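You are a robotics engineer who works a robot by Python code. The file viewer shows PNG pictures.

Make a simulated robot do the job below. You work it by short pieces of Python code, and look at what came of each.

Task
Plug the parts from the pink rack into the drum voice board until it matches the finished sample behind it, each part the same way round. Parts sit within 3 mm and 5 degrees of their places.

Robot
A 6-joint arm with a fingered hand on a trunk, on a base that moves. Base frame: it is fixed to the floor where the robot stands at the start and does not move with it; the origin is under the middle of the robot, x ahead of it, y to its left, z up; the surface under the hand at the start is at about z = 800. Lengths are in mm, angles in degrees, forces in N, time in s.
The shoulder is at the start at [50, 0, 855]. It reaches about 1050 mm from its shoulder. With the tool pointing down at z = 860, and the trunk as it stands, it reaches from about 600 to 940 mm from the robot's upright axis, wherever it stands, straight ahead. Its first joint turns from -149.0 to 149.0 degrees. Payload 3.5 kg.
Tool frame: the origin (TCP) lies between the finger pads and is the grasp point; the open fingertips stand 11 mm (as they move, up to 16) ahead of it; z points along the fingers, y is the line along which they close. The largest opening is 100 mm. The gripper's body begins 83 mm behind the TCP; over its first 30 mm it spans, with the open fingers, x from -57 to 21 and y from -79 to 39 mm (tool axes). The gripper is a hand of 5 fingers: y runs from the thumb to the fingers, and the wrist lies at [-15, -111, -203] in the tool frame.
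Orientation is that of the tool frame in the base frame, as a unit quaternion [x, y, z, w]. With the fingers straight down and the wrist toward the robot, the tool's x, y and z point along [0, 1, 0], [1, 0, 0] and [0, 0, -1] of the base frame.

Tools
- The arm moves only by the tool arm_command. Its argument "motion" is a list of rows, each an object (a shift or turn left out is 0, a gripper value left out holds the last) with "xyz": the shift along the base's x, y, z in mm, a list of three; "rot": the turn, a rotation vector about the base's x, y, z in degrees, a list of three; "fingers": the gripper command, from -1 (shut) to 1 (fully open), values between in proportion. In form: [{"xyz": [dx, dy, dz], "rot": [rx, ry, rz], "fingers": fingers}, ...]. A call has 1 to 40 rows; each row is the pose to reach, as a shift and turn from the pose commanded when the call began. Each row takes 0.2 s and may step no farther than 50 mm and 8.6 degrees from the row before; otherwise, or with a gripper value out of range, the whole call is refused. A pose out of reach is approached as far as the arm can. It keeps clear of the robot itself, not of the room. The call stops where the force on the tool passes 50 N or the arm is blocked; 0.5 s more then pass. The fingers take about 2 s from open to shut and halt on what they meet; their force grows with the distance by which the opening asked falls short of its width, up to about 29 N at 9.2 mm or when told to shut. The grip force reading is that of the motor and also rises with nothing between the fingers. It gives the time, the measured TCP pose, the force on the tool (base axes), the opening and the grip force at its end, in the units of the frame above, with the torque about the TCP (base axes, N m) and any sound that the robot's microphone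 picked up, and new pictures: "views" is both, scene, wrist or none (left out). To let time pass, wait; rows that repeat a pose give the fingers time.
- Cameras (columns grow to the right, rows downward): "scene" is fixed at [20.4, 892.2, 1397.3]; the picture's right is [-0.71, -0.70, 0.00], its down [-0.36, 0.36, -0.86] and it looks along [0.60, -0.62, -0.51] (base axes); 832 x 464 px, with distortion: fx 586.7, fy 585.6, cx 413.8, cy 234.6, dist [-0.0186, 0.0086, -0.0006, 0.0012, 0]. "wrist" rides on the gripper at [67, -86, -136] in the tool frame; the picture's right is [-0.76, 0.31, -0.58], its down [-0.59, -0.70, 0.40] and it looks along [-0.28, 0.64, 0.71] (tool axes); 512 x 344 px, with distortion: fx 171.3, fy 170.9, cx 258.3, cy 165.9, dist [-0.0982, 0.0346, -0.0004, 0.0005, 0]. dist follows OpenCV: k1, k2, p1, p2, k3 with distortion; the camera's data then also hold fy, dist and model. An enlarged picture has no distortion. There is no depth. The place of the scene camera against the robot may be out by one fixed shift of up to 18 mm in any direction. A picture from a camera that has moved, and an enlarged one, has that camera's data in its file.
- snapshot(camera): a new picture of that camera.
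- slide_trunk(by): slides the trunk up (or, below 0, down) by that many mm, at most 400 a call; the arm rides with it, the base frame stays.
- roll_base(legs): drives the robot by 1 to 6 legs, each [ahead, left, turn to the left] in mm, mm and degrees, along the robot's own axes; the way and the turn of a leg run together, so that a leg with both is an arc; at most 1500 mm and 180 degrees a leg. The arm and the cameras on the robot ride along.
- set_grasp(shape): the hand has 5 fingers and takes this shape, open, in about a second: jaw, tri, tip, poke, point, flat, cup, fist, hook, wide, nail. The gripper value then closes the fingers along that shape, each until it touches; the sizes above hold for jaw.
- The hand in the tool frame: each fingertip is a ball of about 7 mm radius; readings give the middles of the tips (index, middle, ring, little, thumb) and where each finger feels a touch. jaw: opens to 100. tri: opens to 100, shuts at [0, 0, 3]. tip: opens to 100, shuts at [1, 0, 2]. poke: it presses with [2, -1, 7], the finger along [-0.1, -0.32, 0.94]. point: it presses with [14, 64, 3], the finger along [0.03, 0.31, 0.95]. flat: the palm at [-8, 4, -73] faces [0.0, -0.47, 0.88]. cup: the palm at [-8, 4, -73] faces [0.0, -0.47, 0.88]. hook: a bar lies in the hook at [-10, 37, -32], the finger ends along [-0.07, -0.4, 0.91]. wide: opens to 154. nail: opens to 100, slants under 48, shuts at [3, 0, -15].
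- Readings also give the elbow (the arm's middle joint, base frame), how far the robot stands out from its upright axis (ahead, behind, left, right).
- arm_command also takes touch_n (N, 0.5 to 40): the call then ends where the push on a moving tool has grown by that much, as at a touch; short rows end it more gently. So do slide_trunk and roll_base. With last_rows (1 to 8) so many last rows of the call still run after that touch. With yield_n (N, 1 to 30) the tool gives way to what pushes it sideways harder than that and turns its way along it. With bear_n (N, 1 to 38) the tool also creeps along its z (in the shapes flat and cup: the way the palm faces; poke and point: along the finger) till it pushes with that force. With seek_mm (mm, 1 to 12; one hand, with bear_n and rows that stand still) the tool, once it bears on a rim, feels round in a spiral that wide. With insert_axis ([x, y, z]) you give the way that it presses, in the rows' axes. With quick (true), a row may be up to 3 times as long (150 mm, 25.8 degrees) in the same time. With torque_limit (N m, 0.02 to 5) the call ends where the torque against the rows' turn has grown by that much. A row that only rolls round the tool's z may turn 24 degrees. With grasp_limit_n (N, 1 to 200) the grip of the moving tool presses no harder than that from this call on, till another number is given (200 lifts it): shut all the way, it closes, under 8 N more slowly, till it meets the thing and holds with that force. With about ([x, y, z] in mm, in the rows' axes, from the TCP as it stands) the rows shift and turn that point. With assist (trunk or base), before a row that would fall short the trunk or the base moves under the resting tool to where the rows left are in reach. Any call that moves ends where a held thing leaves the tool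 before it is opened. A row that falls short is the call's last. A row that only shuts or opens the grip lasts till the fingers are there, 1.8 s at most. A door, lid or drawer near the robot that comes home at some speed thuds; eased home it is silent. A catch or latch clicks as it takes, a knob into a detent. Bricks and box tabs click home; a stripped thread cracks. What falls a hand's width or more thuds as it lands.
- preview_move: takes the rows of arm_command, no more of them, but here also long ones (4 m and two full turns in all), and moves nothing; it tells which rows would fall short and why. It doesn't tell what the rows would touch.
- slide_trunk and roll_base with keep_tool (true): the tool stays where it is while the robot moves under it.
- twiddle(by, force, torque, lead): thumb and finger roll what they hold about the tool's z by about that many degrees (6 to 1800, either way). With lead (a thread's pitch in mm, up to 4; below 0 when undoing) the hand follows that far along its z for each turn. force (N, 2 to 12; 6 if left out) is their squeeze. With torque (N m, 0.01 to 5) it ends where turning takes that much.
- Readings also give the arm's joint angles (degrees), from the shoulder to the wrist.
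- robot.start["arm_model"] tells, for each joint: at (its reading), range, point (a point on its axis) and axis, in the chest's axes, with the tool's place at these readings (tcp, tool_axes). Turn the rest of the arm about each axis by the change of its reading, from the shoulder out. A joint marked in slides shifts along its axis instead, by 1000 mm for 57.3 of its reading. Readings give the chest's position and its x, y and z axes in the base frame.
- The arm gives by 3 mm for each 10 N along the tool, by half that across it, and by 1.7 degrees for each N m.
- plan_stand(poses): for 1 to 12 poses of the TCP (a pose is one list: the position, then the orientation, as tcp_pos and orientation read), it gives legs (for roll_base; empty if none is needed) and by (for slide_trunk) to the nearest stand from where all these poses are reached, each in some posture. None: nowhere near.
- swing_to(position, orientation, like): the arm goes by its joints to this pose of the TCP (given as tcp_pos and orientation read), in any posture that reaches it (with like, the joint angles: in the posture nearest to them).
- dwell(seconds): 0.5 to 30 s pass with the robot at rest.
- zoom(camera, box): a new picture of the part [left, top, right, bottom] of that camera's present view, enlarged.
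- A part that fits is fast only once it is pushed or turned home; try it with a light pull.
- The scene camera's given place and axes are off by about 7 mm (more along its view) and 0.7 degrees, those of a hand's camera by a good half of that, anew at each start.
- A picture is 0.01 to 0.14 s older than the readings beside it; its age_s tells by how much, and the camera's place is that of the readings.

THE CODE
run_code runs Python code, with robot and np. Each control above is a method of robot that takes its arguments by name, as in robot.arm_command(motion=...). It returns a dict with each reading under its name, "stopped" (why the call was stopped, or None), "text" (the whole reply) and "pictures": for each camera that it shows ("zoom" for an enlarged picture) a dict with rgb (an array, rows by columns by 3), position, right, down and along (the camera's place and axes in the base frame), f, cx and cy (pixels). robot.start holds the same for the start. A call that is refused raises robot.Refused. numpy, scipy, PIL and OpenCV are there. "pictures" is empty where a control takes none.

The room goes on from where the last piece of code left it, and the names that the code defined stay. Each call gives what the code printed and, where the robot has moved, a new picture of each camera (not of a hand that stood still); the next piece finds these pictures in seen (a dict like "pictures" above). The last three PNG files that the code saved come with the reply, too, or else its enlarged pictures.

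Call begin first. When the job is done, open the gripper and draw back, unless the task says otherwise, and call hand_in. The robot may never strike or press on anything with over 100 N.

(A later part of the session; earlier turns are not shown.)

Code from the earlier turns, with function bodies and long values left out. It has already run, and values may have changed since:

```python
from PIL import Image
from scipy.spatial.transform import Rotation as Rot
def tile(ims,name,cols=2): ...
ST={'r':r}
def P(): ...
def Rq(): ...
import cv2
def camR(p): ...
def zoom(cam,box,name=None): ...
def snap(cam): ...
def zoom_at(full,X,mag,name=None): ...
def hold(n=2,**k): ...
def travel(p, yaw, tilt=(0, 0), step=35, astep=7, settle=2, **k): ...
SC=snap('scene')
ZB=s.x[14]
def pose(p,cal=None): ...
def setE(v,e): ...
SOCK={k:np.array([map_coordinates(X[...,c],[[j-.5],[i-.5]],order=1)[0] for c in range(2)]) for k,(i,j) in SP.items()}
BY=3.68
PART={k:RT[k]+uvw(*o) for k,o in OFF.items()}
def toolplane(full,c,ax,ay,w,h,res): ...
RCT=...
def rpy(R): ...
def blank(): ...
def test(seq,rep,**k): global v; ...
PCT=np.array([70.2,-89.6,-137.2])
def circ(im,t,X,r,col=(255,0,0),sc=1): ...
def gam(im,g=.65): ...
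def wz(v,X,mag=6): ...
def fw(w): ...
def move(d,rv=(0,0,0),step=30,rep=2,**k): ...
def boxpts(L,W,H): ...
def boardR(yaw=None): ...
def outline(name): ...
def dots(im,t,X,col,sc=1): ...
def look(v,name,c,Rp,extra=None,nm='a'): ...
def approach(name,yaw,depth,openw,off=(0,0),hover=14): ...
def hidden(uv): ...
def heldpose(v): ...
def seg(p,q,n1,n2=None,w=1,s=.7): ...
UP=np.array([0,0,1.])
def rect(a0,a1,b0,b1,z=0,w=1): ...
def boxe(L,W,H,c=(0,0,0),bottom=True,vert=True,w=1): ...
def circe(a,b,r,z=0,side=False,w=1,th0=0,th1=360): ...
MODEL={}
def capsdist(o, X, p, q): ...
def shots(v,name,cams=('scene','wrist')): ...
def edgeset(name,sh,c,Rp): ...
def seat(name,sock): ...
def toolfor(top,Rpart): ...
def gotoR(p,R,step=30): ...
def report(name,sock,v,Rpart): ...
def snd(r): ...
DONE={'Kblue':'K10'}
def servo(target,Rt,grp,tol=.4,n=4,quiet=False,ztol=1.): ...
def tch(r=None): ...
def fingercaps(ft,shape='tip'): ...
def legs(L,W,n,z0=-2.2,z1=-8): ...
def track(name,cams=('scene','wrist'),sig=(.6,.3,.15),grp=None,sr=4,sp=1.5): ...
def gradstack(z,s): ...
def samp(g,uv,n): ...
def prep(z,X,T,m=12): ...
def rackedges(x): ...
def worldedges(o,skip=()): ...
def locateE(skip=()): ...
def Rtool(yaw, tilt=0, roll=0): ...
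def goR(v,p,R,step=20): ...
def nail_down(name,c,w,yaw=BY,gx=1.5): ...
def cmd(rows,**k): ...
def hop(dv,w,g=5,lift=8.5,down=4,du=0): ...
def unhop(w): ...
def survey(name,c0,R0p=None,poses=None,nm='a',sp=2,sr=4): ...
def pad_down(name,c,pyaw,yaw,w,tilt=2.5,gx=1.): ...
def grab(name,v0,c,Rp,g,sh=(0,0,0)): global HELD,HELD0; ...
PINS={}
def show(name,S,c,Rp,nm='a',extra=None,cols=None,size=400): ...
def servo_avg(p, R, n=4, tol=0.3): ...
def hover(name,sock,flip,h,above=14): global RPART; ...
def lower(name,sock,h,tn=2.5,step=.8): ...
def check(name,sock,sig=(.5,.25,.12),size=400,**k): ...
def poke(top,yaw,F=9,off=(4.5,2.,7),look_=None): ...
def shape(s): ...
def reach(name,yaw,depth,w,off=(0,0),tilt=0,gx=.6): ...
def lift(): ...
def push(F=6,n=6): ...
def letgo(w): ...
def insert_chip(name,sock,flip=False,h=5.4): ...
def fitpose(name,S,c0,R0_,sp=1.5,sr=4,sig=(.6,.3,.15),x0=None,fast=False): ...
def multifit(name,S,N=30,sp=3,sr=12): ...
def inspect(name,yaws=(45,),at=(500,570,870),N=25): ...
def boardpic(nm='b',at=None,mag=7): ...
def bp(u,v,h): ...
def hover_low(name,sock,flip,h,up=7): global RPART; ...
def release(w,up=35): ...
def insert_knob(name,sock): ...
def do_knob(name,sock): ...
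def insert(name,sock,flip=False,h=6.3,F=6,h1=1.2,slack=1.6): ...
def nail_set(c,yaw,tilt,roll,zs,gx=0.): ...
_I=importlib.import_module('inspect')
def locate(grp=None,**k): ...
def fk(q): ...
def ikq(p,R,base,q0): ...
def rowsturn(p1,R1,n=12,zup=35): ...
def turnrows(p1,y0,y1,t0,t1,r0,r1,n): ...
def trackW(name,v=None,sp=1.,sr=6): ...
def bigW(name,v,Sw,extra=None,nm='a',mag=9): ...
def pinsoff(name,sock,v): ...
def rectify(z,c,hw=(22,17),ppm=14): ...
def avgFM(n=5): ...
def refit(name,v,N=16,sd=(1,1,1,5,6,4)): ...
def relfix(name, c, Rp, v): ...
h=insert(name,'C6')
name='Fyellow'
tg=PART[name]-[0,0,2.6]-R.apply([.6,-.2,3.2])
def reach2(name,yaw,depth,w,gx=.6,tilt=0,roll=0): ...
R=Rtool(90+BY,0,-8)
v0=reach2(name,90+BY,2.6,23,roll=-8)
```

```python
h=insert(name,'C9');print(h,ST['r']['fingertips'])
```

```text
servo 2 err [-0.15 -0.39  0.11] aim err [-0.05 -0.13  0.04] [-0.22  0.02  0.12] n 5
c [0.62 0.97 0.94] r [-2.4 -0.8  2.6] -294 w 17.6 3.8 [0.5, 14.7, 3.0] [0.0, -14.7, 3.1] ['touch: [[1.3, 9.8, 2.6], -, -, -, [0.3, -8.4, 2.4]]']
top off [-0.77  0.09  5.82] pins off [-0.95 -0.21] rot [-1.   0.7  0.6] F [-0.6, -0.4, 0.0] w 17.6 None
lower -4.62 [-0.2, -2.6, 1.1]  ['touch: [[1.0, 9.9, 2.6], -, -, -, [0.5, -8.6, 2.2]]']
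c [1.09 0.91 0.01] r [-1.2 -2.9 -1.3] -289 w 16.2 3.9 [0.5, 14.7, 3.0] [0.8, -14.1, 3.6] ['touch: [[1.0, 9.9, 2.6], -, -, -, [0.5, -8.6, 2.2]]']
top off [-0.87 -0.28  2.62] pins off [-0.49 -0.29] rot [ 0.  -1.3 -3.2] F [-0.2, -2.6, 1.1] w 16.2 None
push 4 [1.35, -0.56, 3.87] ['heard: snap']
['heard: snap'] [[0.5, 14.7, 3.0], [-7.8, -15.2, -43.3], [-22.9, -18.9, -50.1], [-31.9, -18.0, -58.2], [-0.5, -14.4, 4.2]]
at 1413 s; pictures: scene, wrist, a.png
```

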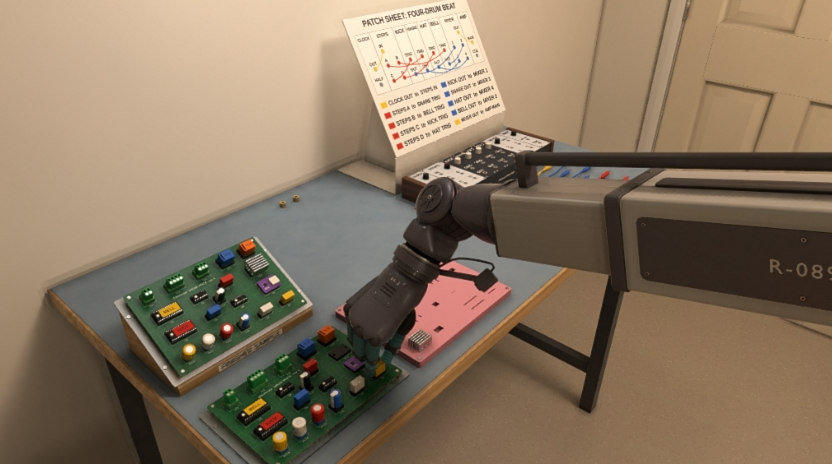

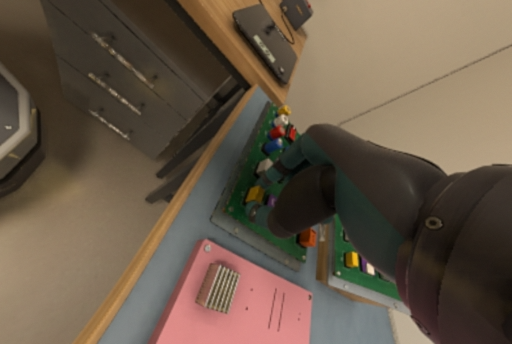

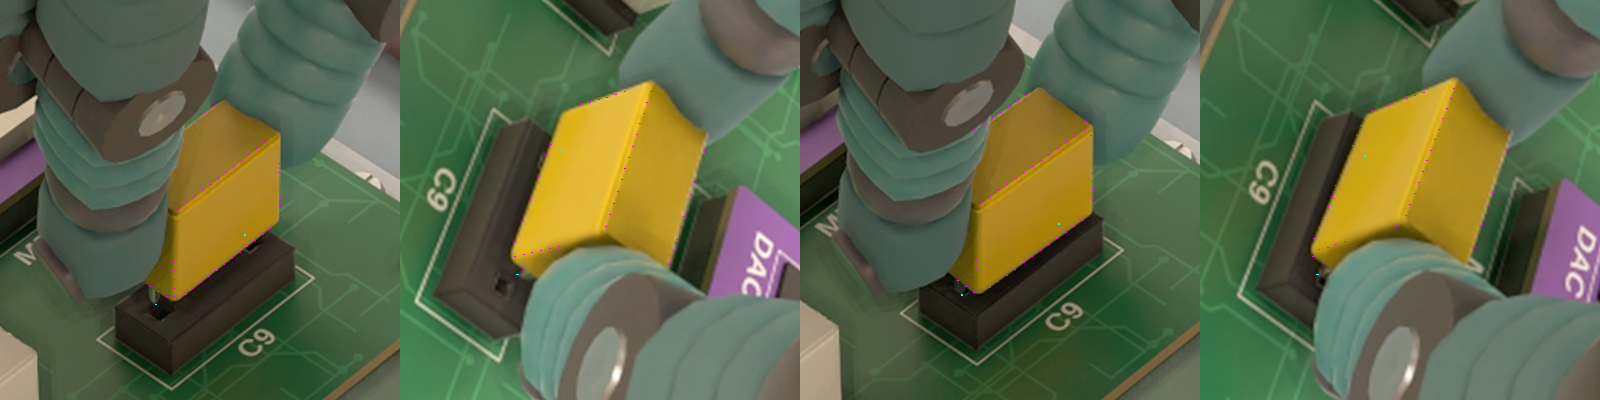

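```python
DONE['Fyellow']='C9';letgo(26);move([0,0,876-P()[2]],rep=0)
travel((500,400,880),30);cmd([{'fingers':fw(38)}])
z1=zoom_at(SC,PART['HS']-[0,0,7],12);z2=zoom('scene',[257-35,264-19.5,257+35,264+19.5]);z3=zoom_at(SC,np.r_[SOCK['C9'],ZB+8],8)
v=locate(None);z4=wz(v,PART['HS']-[0,0,7],6)
tile([gam(z1['rgb'],.8),gam(z2['rgb'],.8),gam(z3['rgb'],.8),cv2.resize(gam(z4['rgb'],.8),None,fx=1.33,fy=1.33)],'a',2)
print('HS' in MODEL, 'HS' in PINS, v['n'],v['rms'])
look(v,'HS',PART['HS'],boardR(),nm='b')
```

```text
open 0 [-0.2, -0.1, -0.2] 29.4
True False 19 0.02144003186154464
at 1422 s; pictures: scene, wrist, a.png, b.png
```

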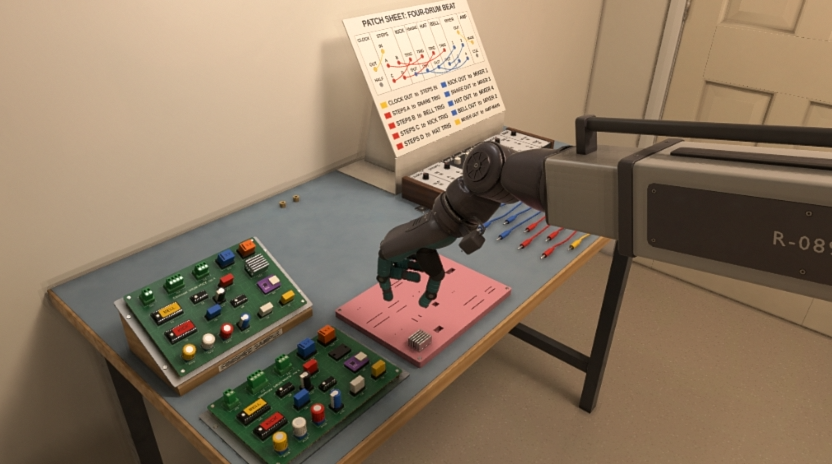

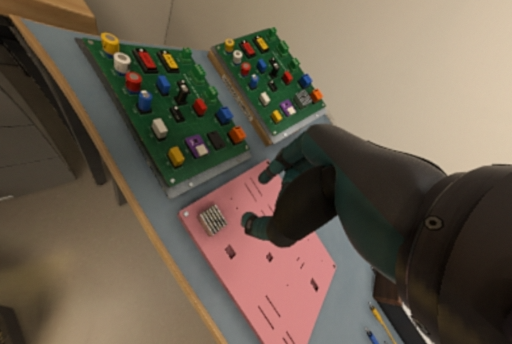

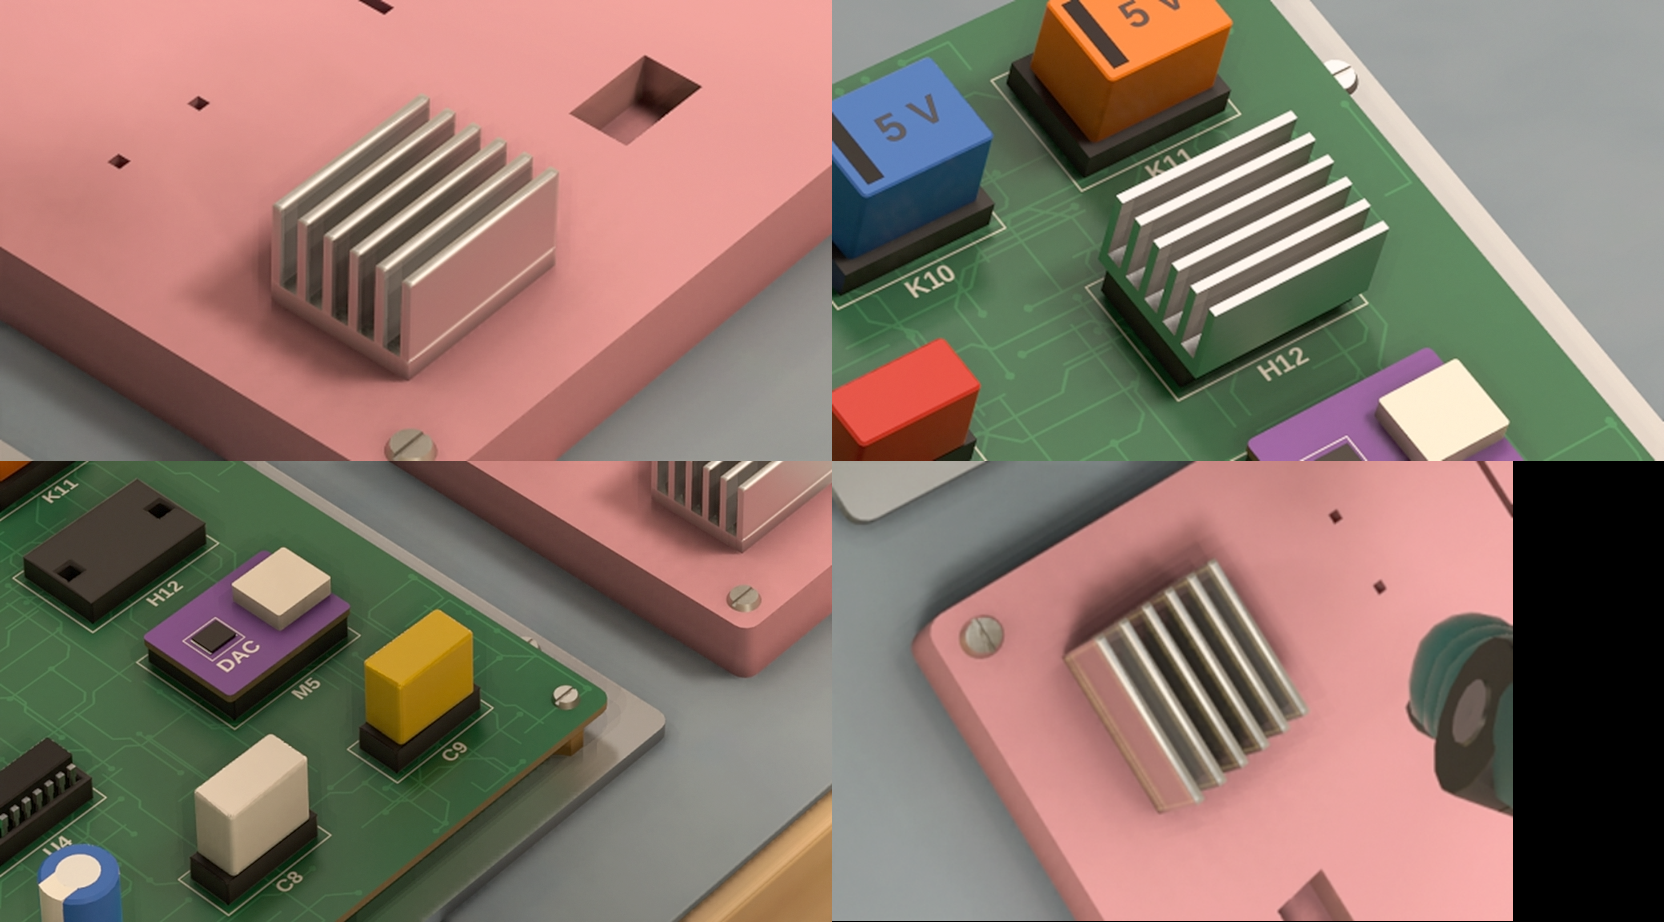

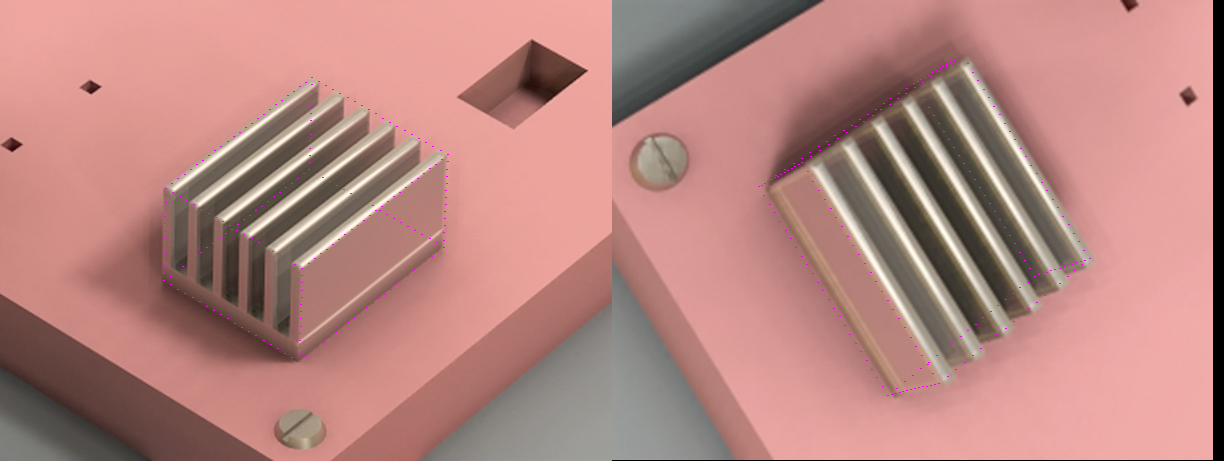

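```python
name='HS'
travel((PART[name][0],PART[name][1]+2.5,872),90+BY,settle=0)
R=Rtool(90+BY,0);tg=PART[name]-[0,0,3.6]-R.apply([.5,-.2,3.2]);hv=15.6
cmd([{'fingers':fw(35)}]);gotoR(tg+[0,2.5,hv+5],R);v=servo(tg+[0,0,hv],R,None,n=3,tol=.45);e=relfix(name,PART[name],boardR(),v);look(v,name,PART[name],boardR(),nm='b')
if np.linalg.norm(e)>1.5: raise RuntimeError('fix?')
r=move([0,0,tg[2]-v['true'][2]],step=2.5,touch_n=3.5)
v0=locate(None);e=v0['Rt'].inv().apply(v0['true']-tg);print('at grip',e.round(2),r['stopped'],tch(),r['gripper_width'],v0['n'],v0['rms']);relfix(name,PART[name],boardR(),v0)
if r['stopped'] or tch(): raise RuntimeError('touched on the way down')
look(v0,name,PART[name],boardR(),nm='a')
```

```text
edge fix used 3 0.041609863096994104
edge fix used 3 0.04104766760869438
servo 3 err [-2.39 -1.06  1.8 ] [-0.34 -0.22  0.02] n 383 0
rel [ 0.65  1.26 -1.78] [-0.07  0.15  0.  ] [-0.2 -0.  -0.3] -483
edge fix used 2 0.011325926533459096
at grip [-3.28  5.38 -0.38] None [] 29.7 312 0
rel [-0.88  2.67  1.26] [-0.33  3.52  0.  ] [-2.7  3.1  1.5] -493
at 1431 s; pictures: scene, wrist, b.png, a.png
```

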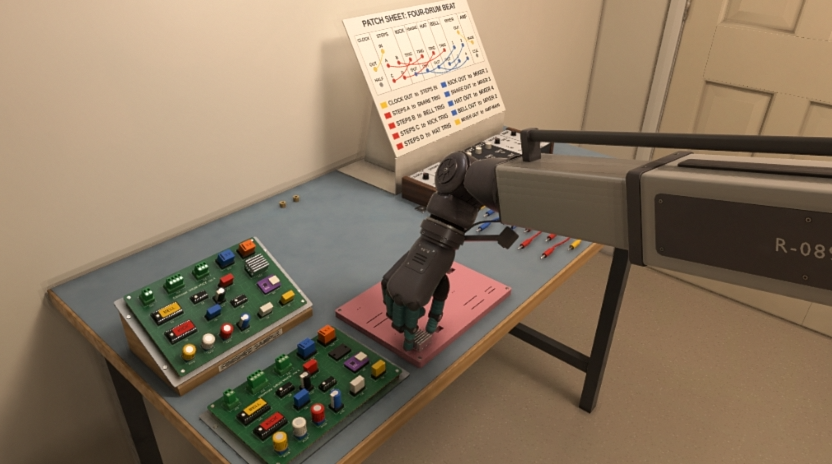

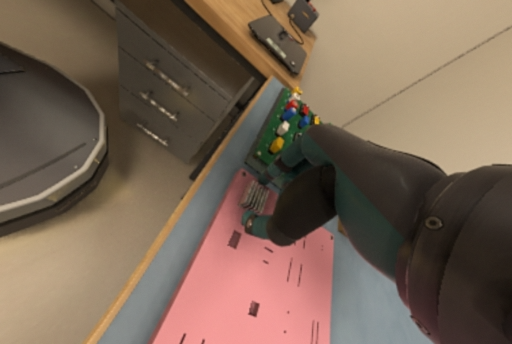

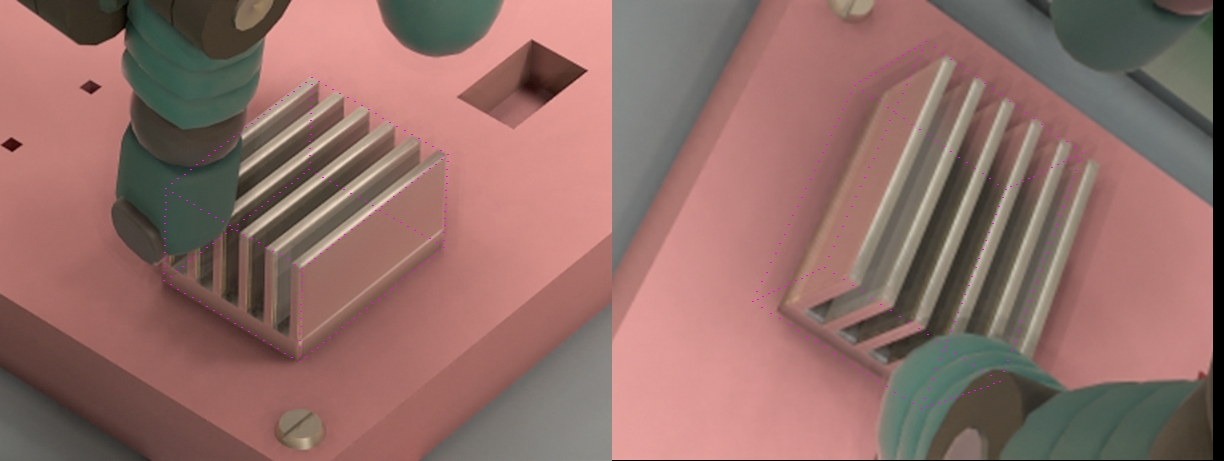

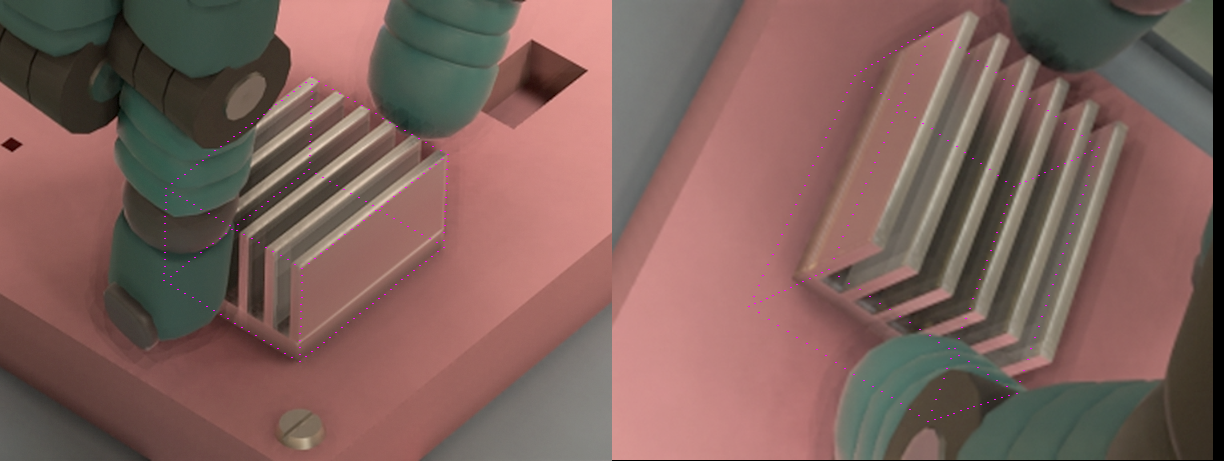

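```python
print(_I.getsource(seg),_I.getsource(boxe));print(P(),v0['true'],tg)
```

```text
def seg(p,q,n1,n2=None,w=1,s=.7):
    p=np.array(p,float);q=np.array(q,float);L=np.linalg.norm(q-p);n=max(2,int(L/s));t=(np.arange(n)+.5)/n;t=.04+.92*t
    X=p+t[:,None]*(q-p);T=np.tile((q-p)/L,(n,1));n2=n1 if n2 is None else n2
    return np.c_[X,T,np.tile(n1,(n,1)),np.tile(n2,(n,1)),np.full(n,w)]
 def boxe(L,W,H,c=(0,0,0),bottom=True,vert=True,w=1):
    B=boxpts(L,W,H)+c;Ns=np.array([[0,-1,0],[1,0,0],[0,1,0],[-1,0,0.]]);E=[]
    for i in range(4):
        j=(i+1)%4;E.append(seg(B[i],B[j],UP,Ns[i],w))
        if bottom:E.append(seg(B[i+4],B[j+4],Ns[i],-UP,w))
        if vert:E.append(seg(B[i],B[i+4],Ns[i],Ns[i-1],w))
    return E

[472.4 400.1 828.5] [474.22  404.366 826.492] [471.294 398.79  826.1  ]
at 1431 s; pictures: none, as the robot has not moved
```

```python
E_=[];th=1.45;H_=15.05
for i in range(6):
    b0=-11+i*(22-th)/5
    for b in (b0,b0+th):
        E_.append(seg([-14,b,0],[14,b,0],UP,UP,w=.6 if 0<abs(abs(b)-11)>.1 else 1))
        for s_ in (-1,1): E_.append(seg([14*s_,b,-.5],[14*s_,b,-12],np.array([s_,0,0.]),np.array([s_,0,0.]) if abs(abs(b)-11)>.1 else np.array([0,np.sign(b),0.]),w=.6 if abs(abs(b)-11)>.1 else 1.5))
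    for s_ in (-1,1): E_.append(seg([14*s_,b0,0],[14*s_,b0+th,0],UP,UP,w=2))
Bp=boxpts(28,22,H_);Ns=np.array([[0,-1,0],[1,0,0],[0,1,0],[-1,0,0.]])
for i in range(4): E_.append(seg(Bp[i+4],Bp[(i+1)%4+4],Ns[i],-UP,1.5))
MODEL['HS']=E_
def rawv():
    W=snap('wrist');v=dict(full=W,p=P(),R=Rq(),tiles=[]);setE(v,np.zeros(6));o,R,_=pose(W);v['Rt']=Rot.from_matrix(R@RCT.T);v['true']=o-v['Rt'].apply(PCT);v['n']=0;return v
def relHS():
    v=rawv();z=wz(v,PART['HS']-[0,0,6],6);sh=dict(z=z,p=v['true'],R=v['Rt'],ft=ST['r']['fingertips'],shape='tip')
    c0=v['Rt'].inv().apply(PART['HS']-v['true']);R0_=v['Rt'].inv()*boardR();rng=np.random.default_rng(0);res=[]
    for i in range(24): res.append(fitpose('HS',[sh],c0,R0_,6,1.,(1.,.5,.25),np.r_[rng.normal(0,1,3)*[3,3,1.5],0,0,0],True))
    res.sort(key=lambda a:a[3]);print([(round(a[3]),a[0].round(1).tolist()) for a in res[:4]])
    c,Rp,x,fn=fitpose('HS',[sh],res[0][0],res[0][1],3,1.,(.25,.12));print('c',c.round(2),'pred',c0.round(2),x[3:].round(1),v['true'],P())
    im=show('HS',[sh],c,Rp,None,size=460)[0];Image.fromarray(im).resize((920,im.shape[0]*2)).save('a.png');return v,c,Rp
v,cH,RH=relHS();print(ST['r']['fingertips'])
```

```text
[(-821, [-0.5, 1.2, 3.4]), (-818, [-0.7, 1.3, 3.7]), (-818, [-0.4, 0.9, 3.1]), (-815, [-0.9, 1.8, 4.1])]
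c [-0.15  0.59  2.57] pred [ 1.42 -1.69  2.42] [-0.3 -0.5 -0.3] [472.13  400.322 828.925] [472.4 400.1 828.5]
[[-0.3, 23.6, 3.9], [-8.6, -12.5, -32.6], [-23.3, -16.2, -40.6], [-33.4, -16.2, -49.5], [0.0, -25.4, 2.1]]
at 1431 s; pictures: a.png
```

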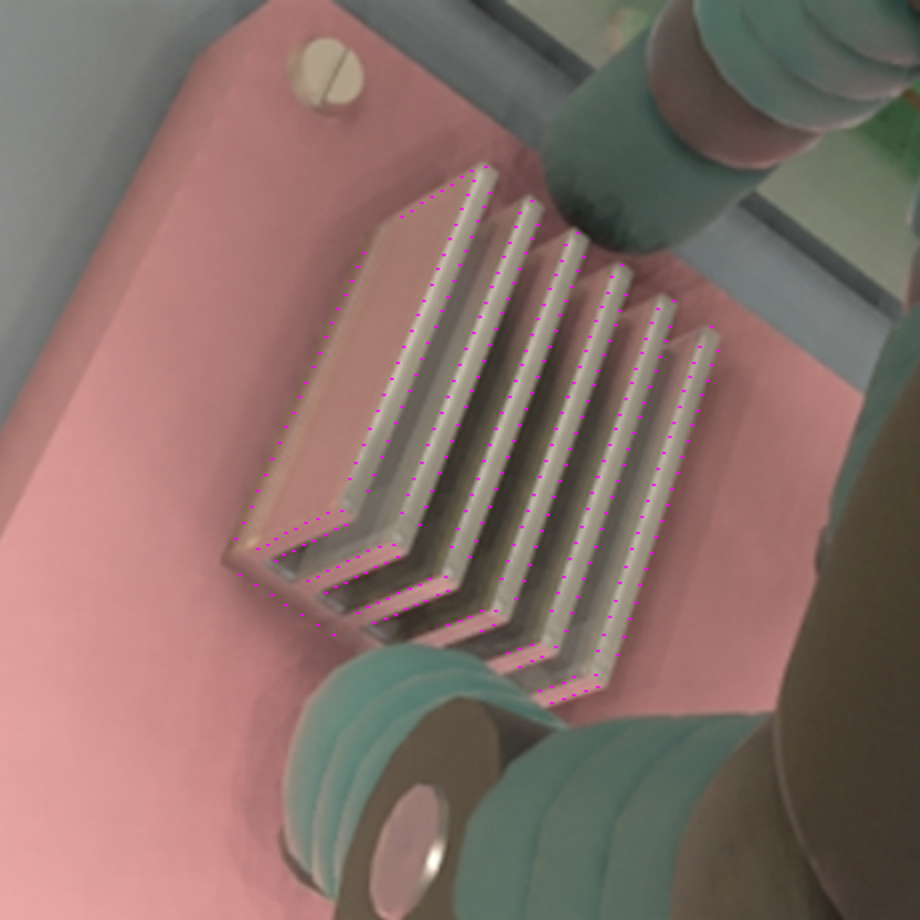

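```python
r=move([0,0,-3.2],step=1,touch_n=3);print(r['stopped'],tch())
v0,cH,RH=relHS()
grab('HS',v0,v0['true']+v0['Rt'].apply(cH),v0['Rt']*RH,5.5)
lift();move([0,0,8],rep=0)
S=inspect('HS',(90,40),at=(520,510,878),N=12)
```

```text
None []
[(-865, [-0.1, 1.2, -0.7]), (-864, [-0.0, 1.0, -0.8]), (-864, [-0.0, 1.0, -0.9]), (-862, [-0.3, 1.3, -0.4])]
c [ 0.08  0.9  -1.09] pred [ 2.14 -0.52 -2.03] [-0.3 -0.2 -0.1] [472.898 399.227 824.468] [472.3 400.  825.2]
t=1436.0 p=[471.8, 401.7, 824.9] rpy=[0.22, -0.35, 93.67] F=[0.0, 2.9, 0.2] w=19.3 gf=5.7 stop=None ['touch: [[-0.8, 11.7, 3.4], -, -, -, [0.8, -14.1, 0.5]]'] [0.0, 17.8, 4.8] [-0.2, -15.8, 1.9]
lift [0.4, -0.4, 0.1] 5.6 ['touch: [[-0.2, 10.9, 2.7], -, -, -, [0.3, -16.6, 2.1]]'] [1.6, 14.9, 3.2] [0.6, -17.2, 2.5]
5.2 ['touch: [[-0.3, 11.7, 2.9], -, -, -, [-0.1, -16.7, 1.8]]']
5.1 ['touch: [[0.2, 11.4, 2.7], -, -, -, [0.1, -16.1, 1.4]]']
best [-2833, -2821, -2808, -2795, -2790]
held c [-0.7  -3.58 -0.98] (was [ 0.08  0.9  -1.09] ) r [-4.4  1.8  0.9] tool axes [-1.8  4.4 -0.9] -2484
at 1444 s; pictures: scene, wrist, a.png
```

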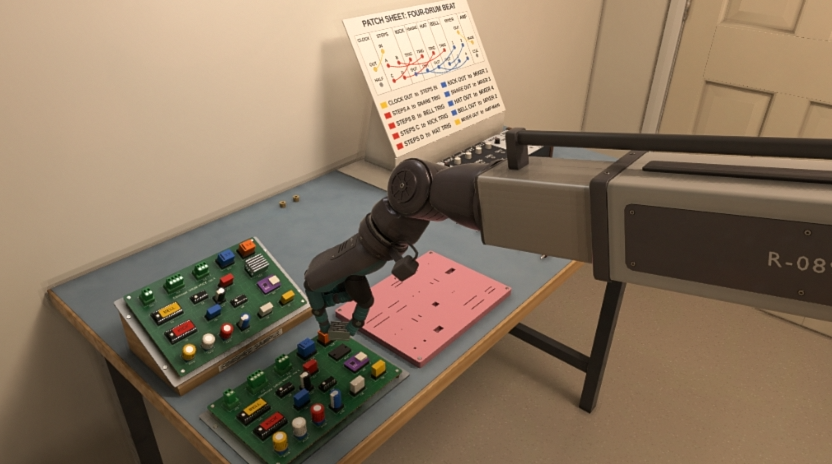

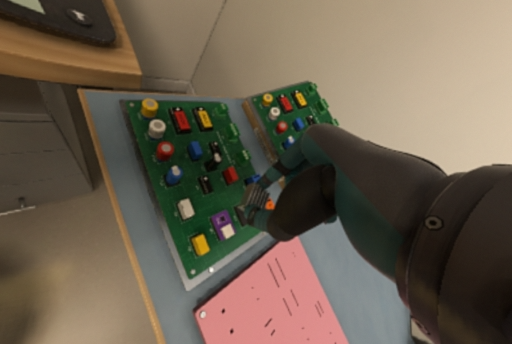

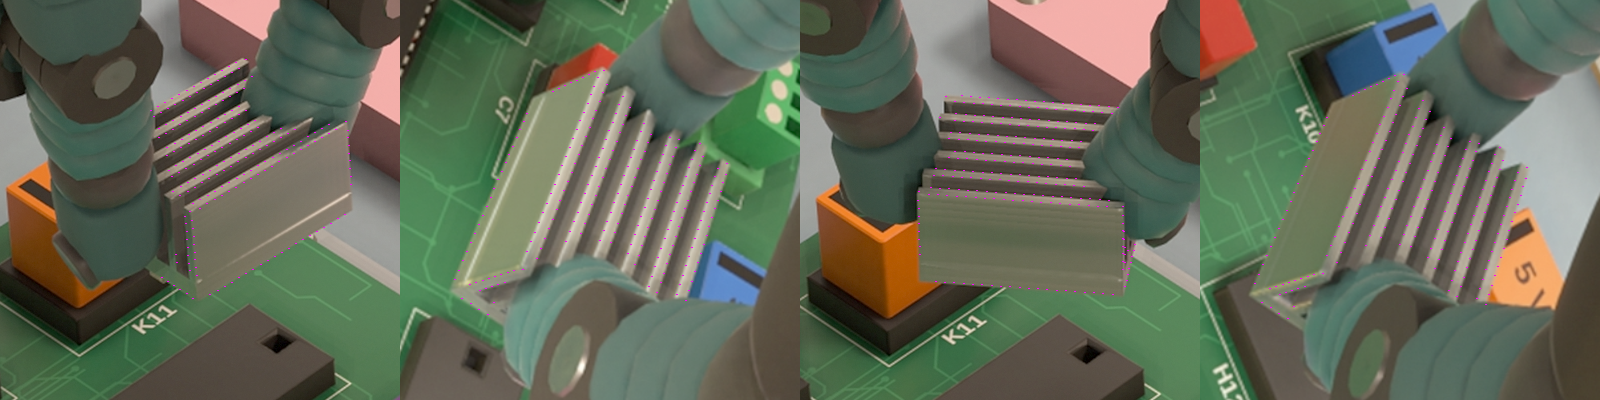

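```python
PINS['HS']=np.array([[-11,0,-19.],[11,0,-19.]])
v=hover('HS','H12',False,6.5);ims=check('HS','H12',sp=.7,sr=2,size=460);tile([cv2.resize(i,None,fx=1.5,fy=1.5) for i in ims],'a');print(rpy(v['Rt']),ST['aimerr'])
```

```text
servo 1 err [-0.32 -0.19  0.43] aim err [-0.16 -0.1   0.22] [0.09 0.03 0.09] n 12
c [-0.59 -3.61 -0.89] r [-4.2  1.8  1.2] -1435 w 17.3 5.6 [1.6, 14.9, 3.2] [0.6, -17.2, 2.5] ['touch: [[-0.1, 10.2, 3.1], -, -, -, [-0.2, -17.3, 1.3]]']
top off [-0.14  0.22  5.98] pins off [-0.09  0.29] rot [ 0.2 -0.2  0.2] F [0.6, -0.4, 0.7] w 17.3 None
[-2.677  1.748 92.56 ] [-0.159 -0.095  0.   ]
at 1449 s; pictures: scene, wrist, a.png
```

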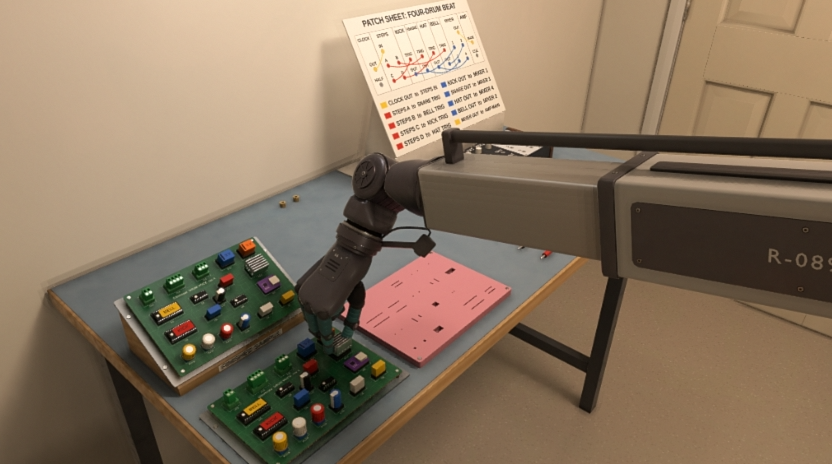

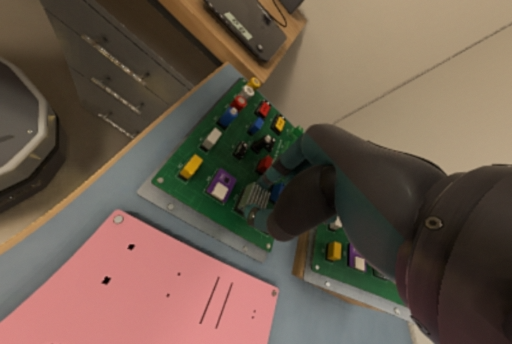

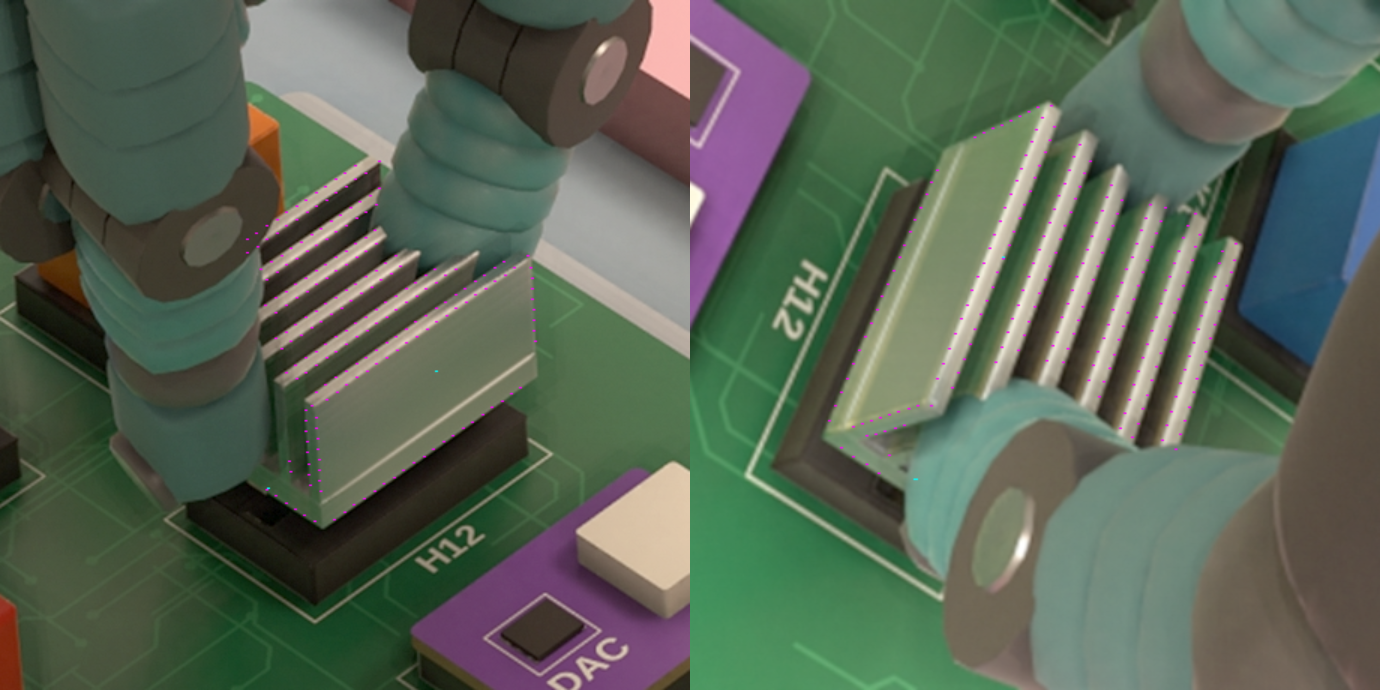

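```python
lower('HS','H12',1.2);hd=[t for t in tch() if 'heard' in t];ims=check('HS','H12',sp=1,sr=3)
e,h,rv=pinsoff('HS','H12',ST['v'])
if h<2.8 and not ST['r']['stopped']:
    hd2,f=push(6);ST['f']=f;hd+=hd2;ims+=check('HS','H12',sp=1,sr=3)
print(hd);tile(ims,'a',2)
```

```text
lower -4.78 [0.3, -0.1, -0.3]  ['touch: [[0.3, 10.5, 3.0], -, -, -, [0.1, -16.7, 2.8]]']
c [-0.41 -3.63 -1.13] r [-4.5  1.6  1. ] -1477 w 17.3 5.3 [1.6, 14.9, 3.2] [0.6, -17.2, 2.5] ['touch: [[0.3, 10.5, 3.0], -, -, -, [0.1, -16.7, 2.8]]']
top off [-0.18  0.18  1.5 ] pins off [-0.07  0.14] rot [-0.1 -0.3  0. ] F [0.3, -0.1, -0.3] w 17.3 None
push 3 [-1.54, -0.07, 4.64] ['heard: snap']
c [-0.19 -3.53 -1.41] r [-4.1  1.8  0.8] -1446 w 17.8 5.7 [1.6, 14.9, 3.2] [0.7, -16.8, 2.2] ['touch: [[-0.1, 11.1, 4.0], -, -, -, [0.0, -16.7, 1.9]]', 'heard: snap']
top off [-0.11 -0.14  0.23] pins off [-0.04 -0.03] rot [ 0.3 -0.2 -0.1] F [-0.9, 0.0, 4.7] w 17.8 None
['heard: snap']
at 1453 s; pictures: scene, wrist, a.png
```

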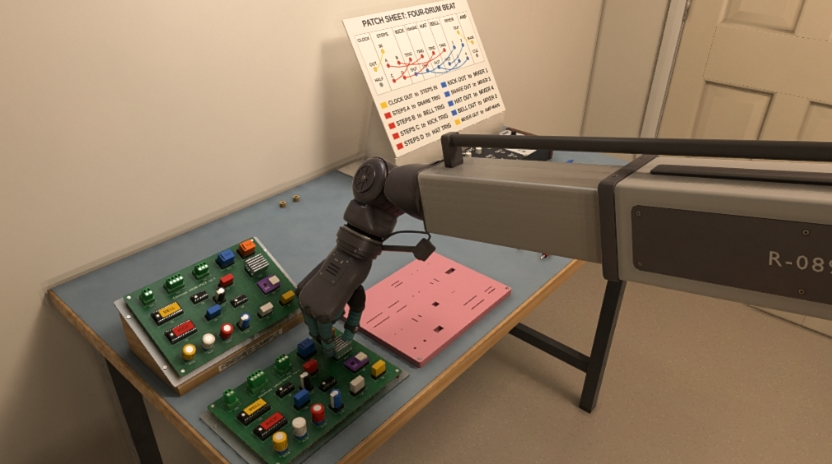

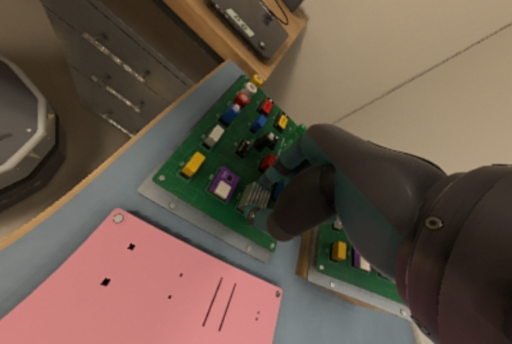

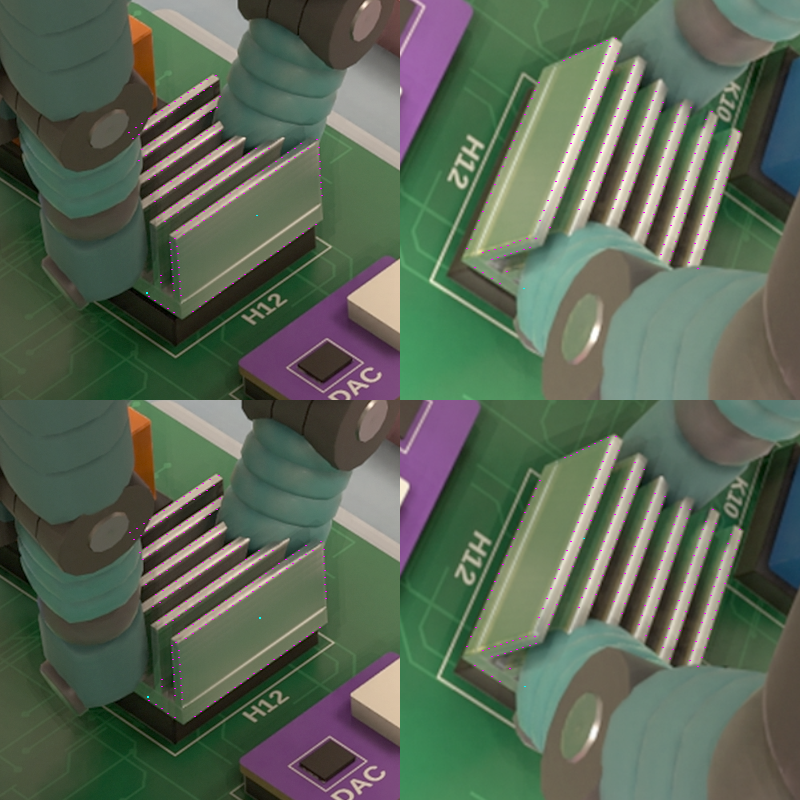

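```python
DONE['HS']='H12';move([0,0,1.5]);r=cmd([{'fingers':fw(42)}])
for i in range(4):
    r=hold(2);ft=r['fingertips'];print(ft[0],ft[4],r['wrist_force'],r['gripper_force'],tch())
    if not tch() and ft[4][1]<-26.5: break
v=locate('board');look(v,'HS',seat('HS','H12'),boardR(),nm='a')
```

```text
[-0.5, 27.3, 4.2] [0.1, -29.7, 2.9] [-0.2, -0.1, 0.0] 0.1 []
at 1459 s; pictures: scene, wrist, a.png
```

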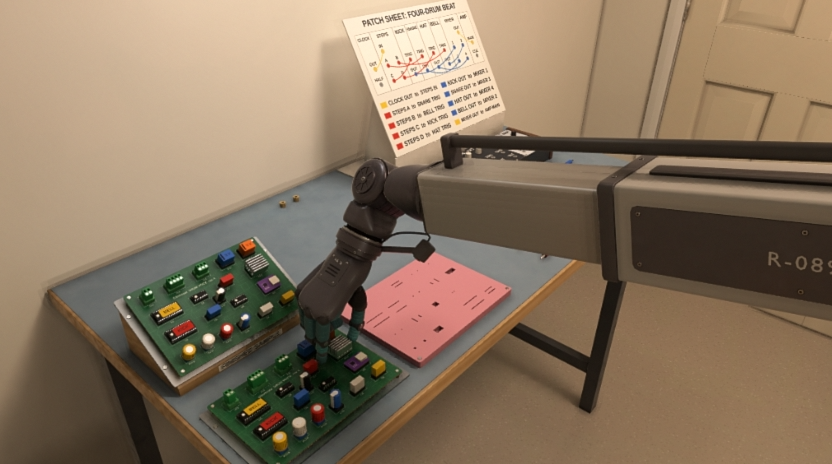

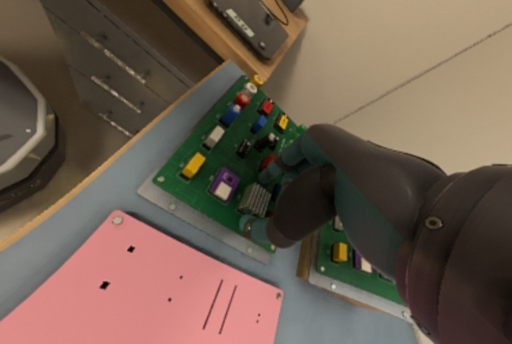

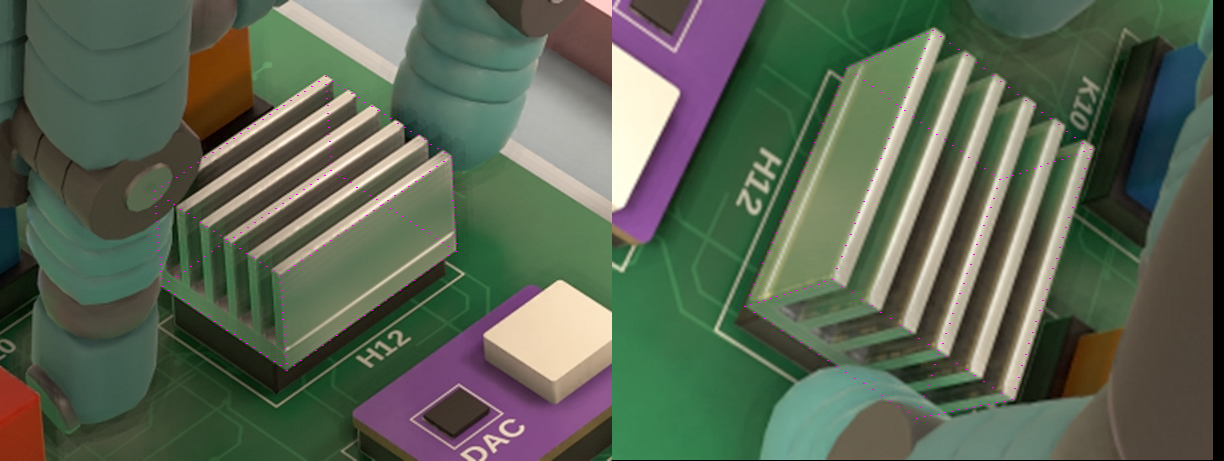

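```python
r=move([0,0,20],step=2,rep=0,touch_n=4);print(r['stopped'])
move([0,0,885-P()[2]],rep=0);travel((540,360,890),40)
def big(box,nx=2,ny=2):
    l,t,r_,b=box;w=(r_-l)/nx;h=(b-t)/ny
    return np.vstack([np.hstack([zoom('scene',[l+i*w,t+j*h,l+(i+1)*w,t+(j+1)*h])['rgb'] for i in range(nx)]) for j in range(ny)])
Image.fromarray(gam(big([195,318,195+251,318+140]),.8)).save('a.png')
Image.fromarray(gam(big([100,232,100+251,232+140]),.8)).save('b.png')
```

```text
None
at 1471 s; pictures: scene, wrist, a.png, b.png
```

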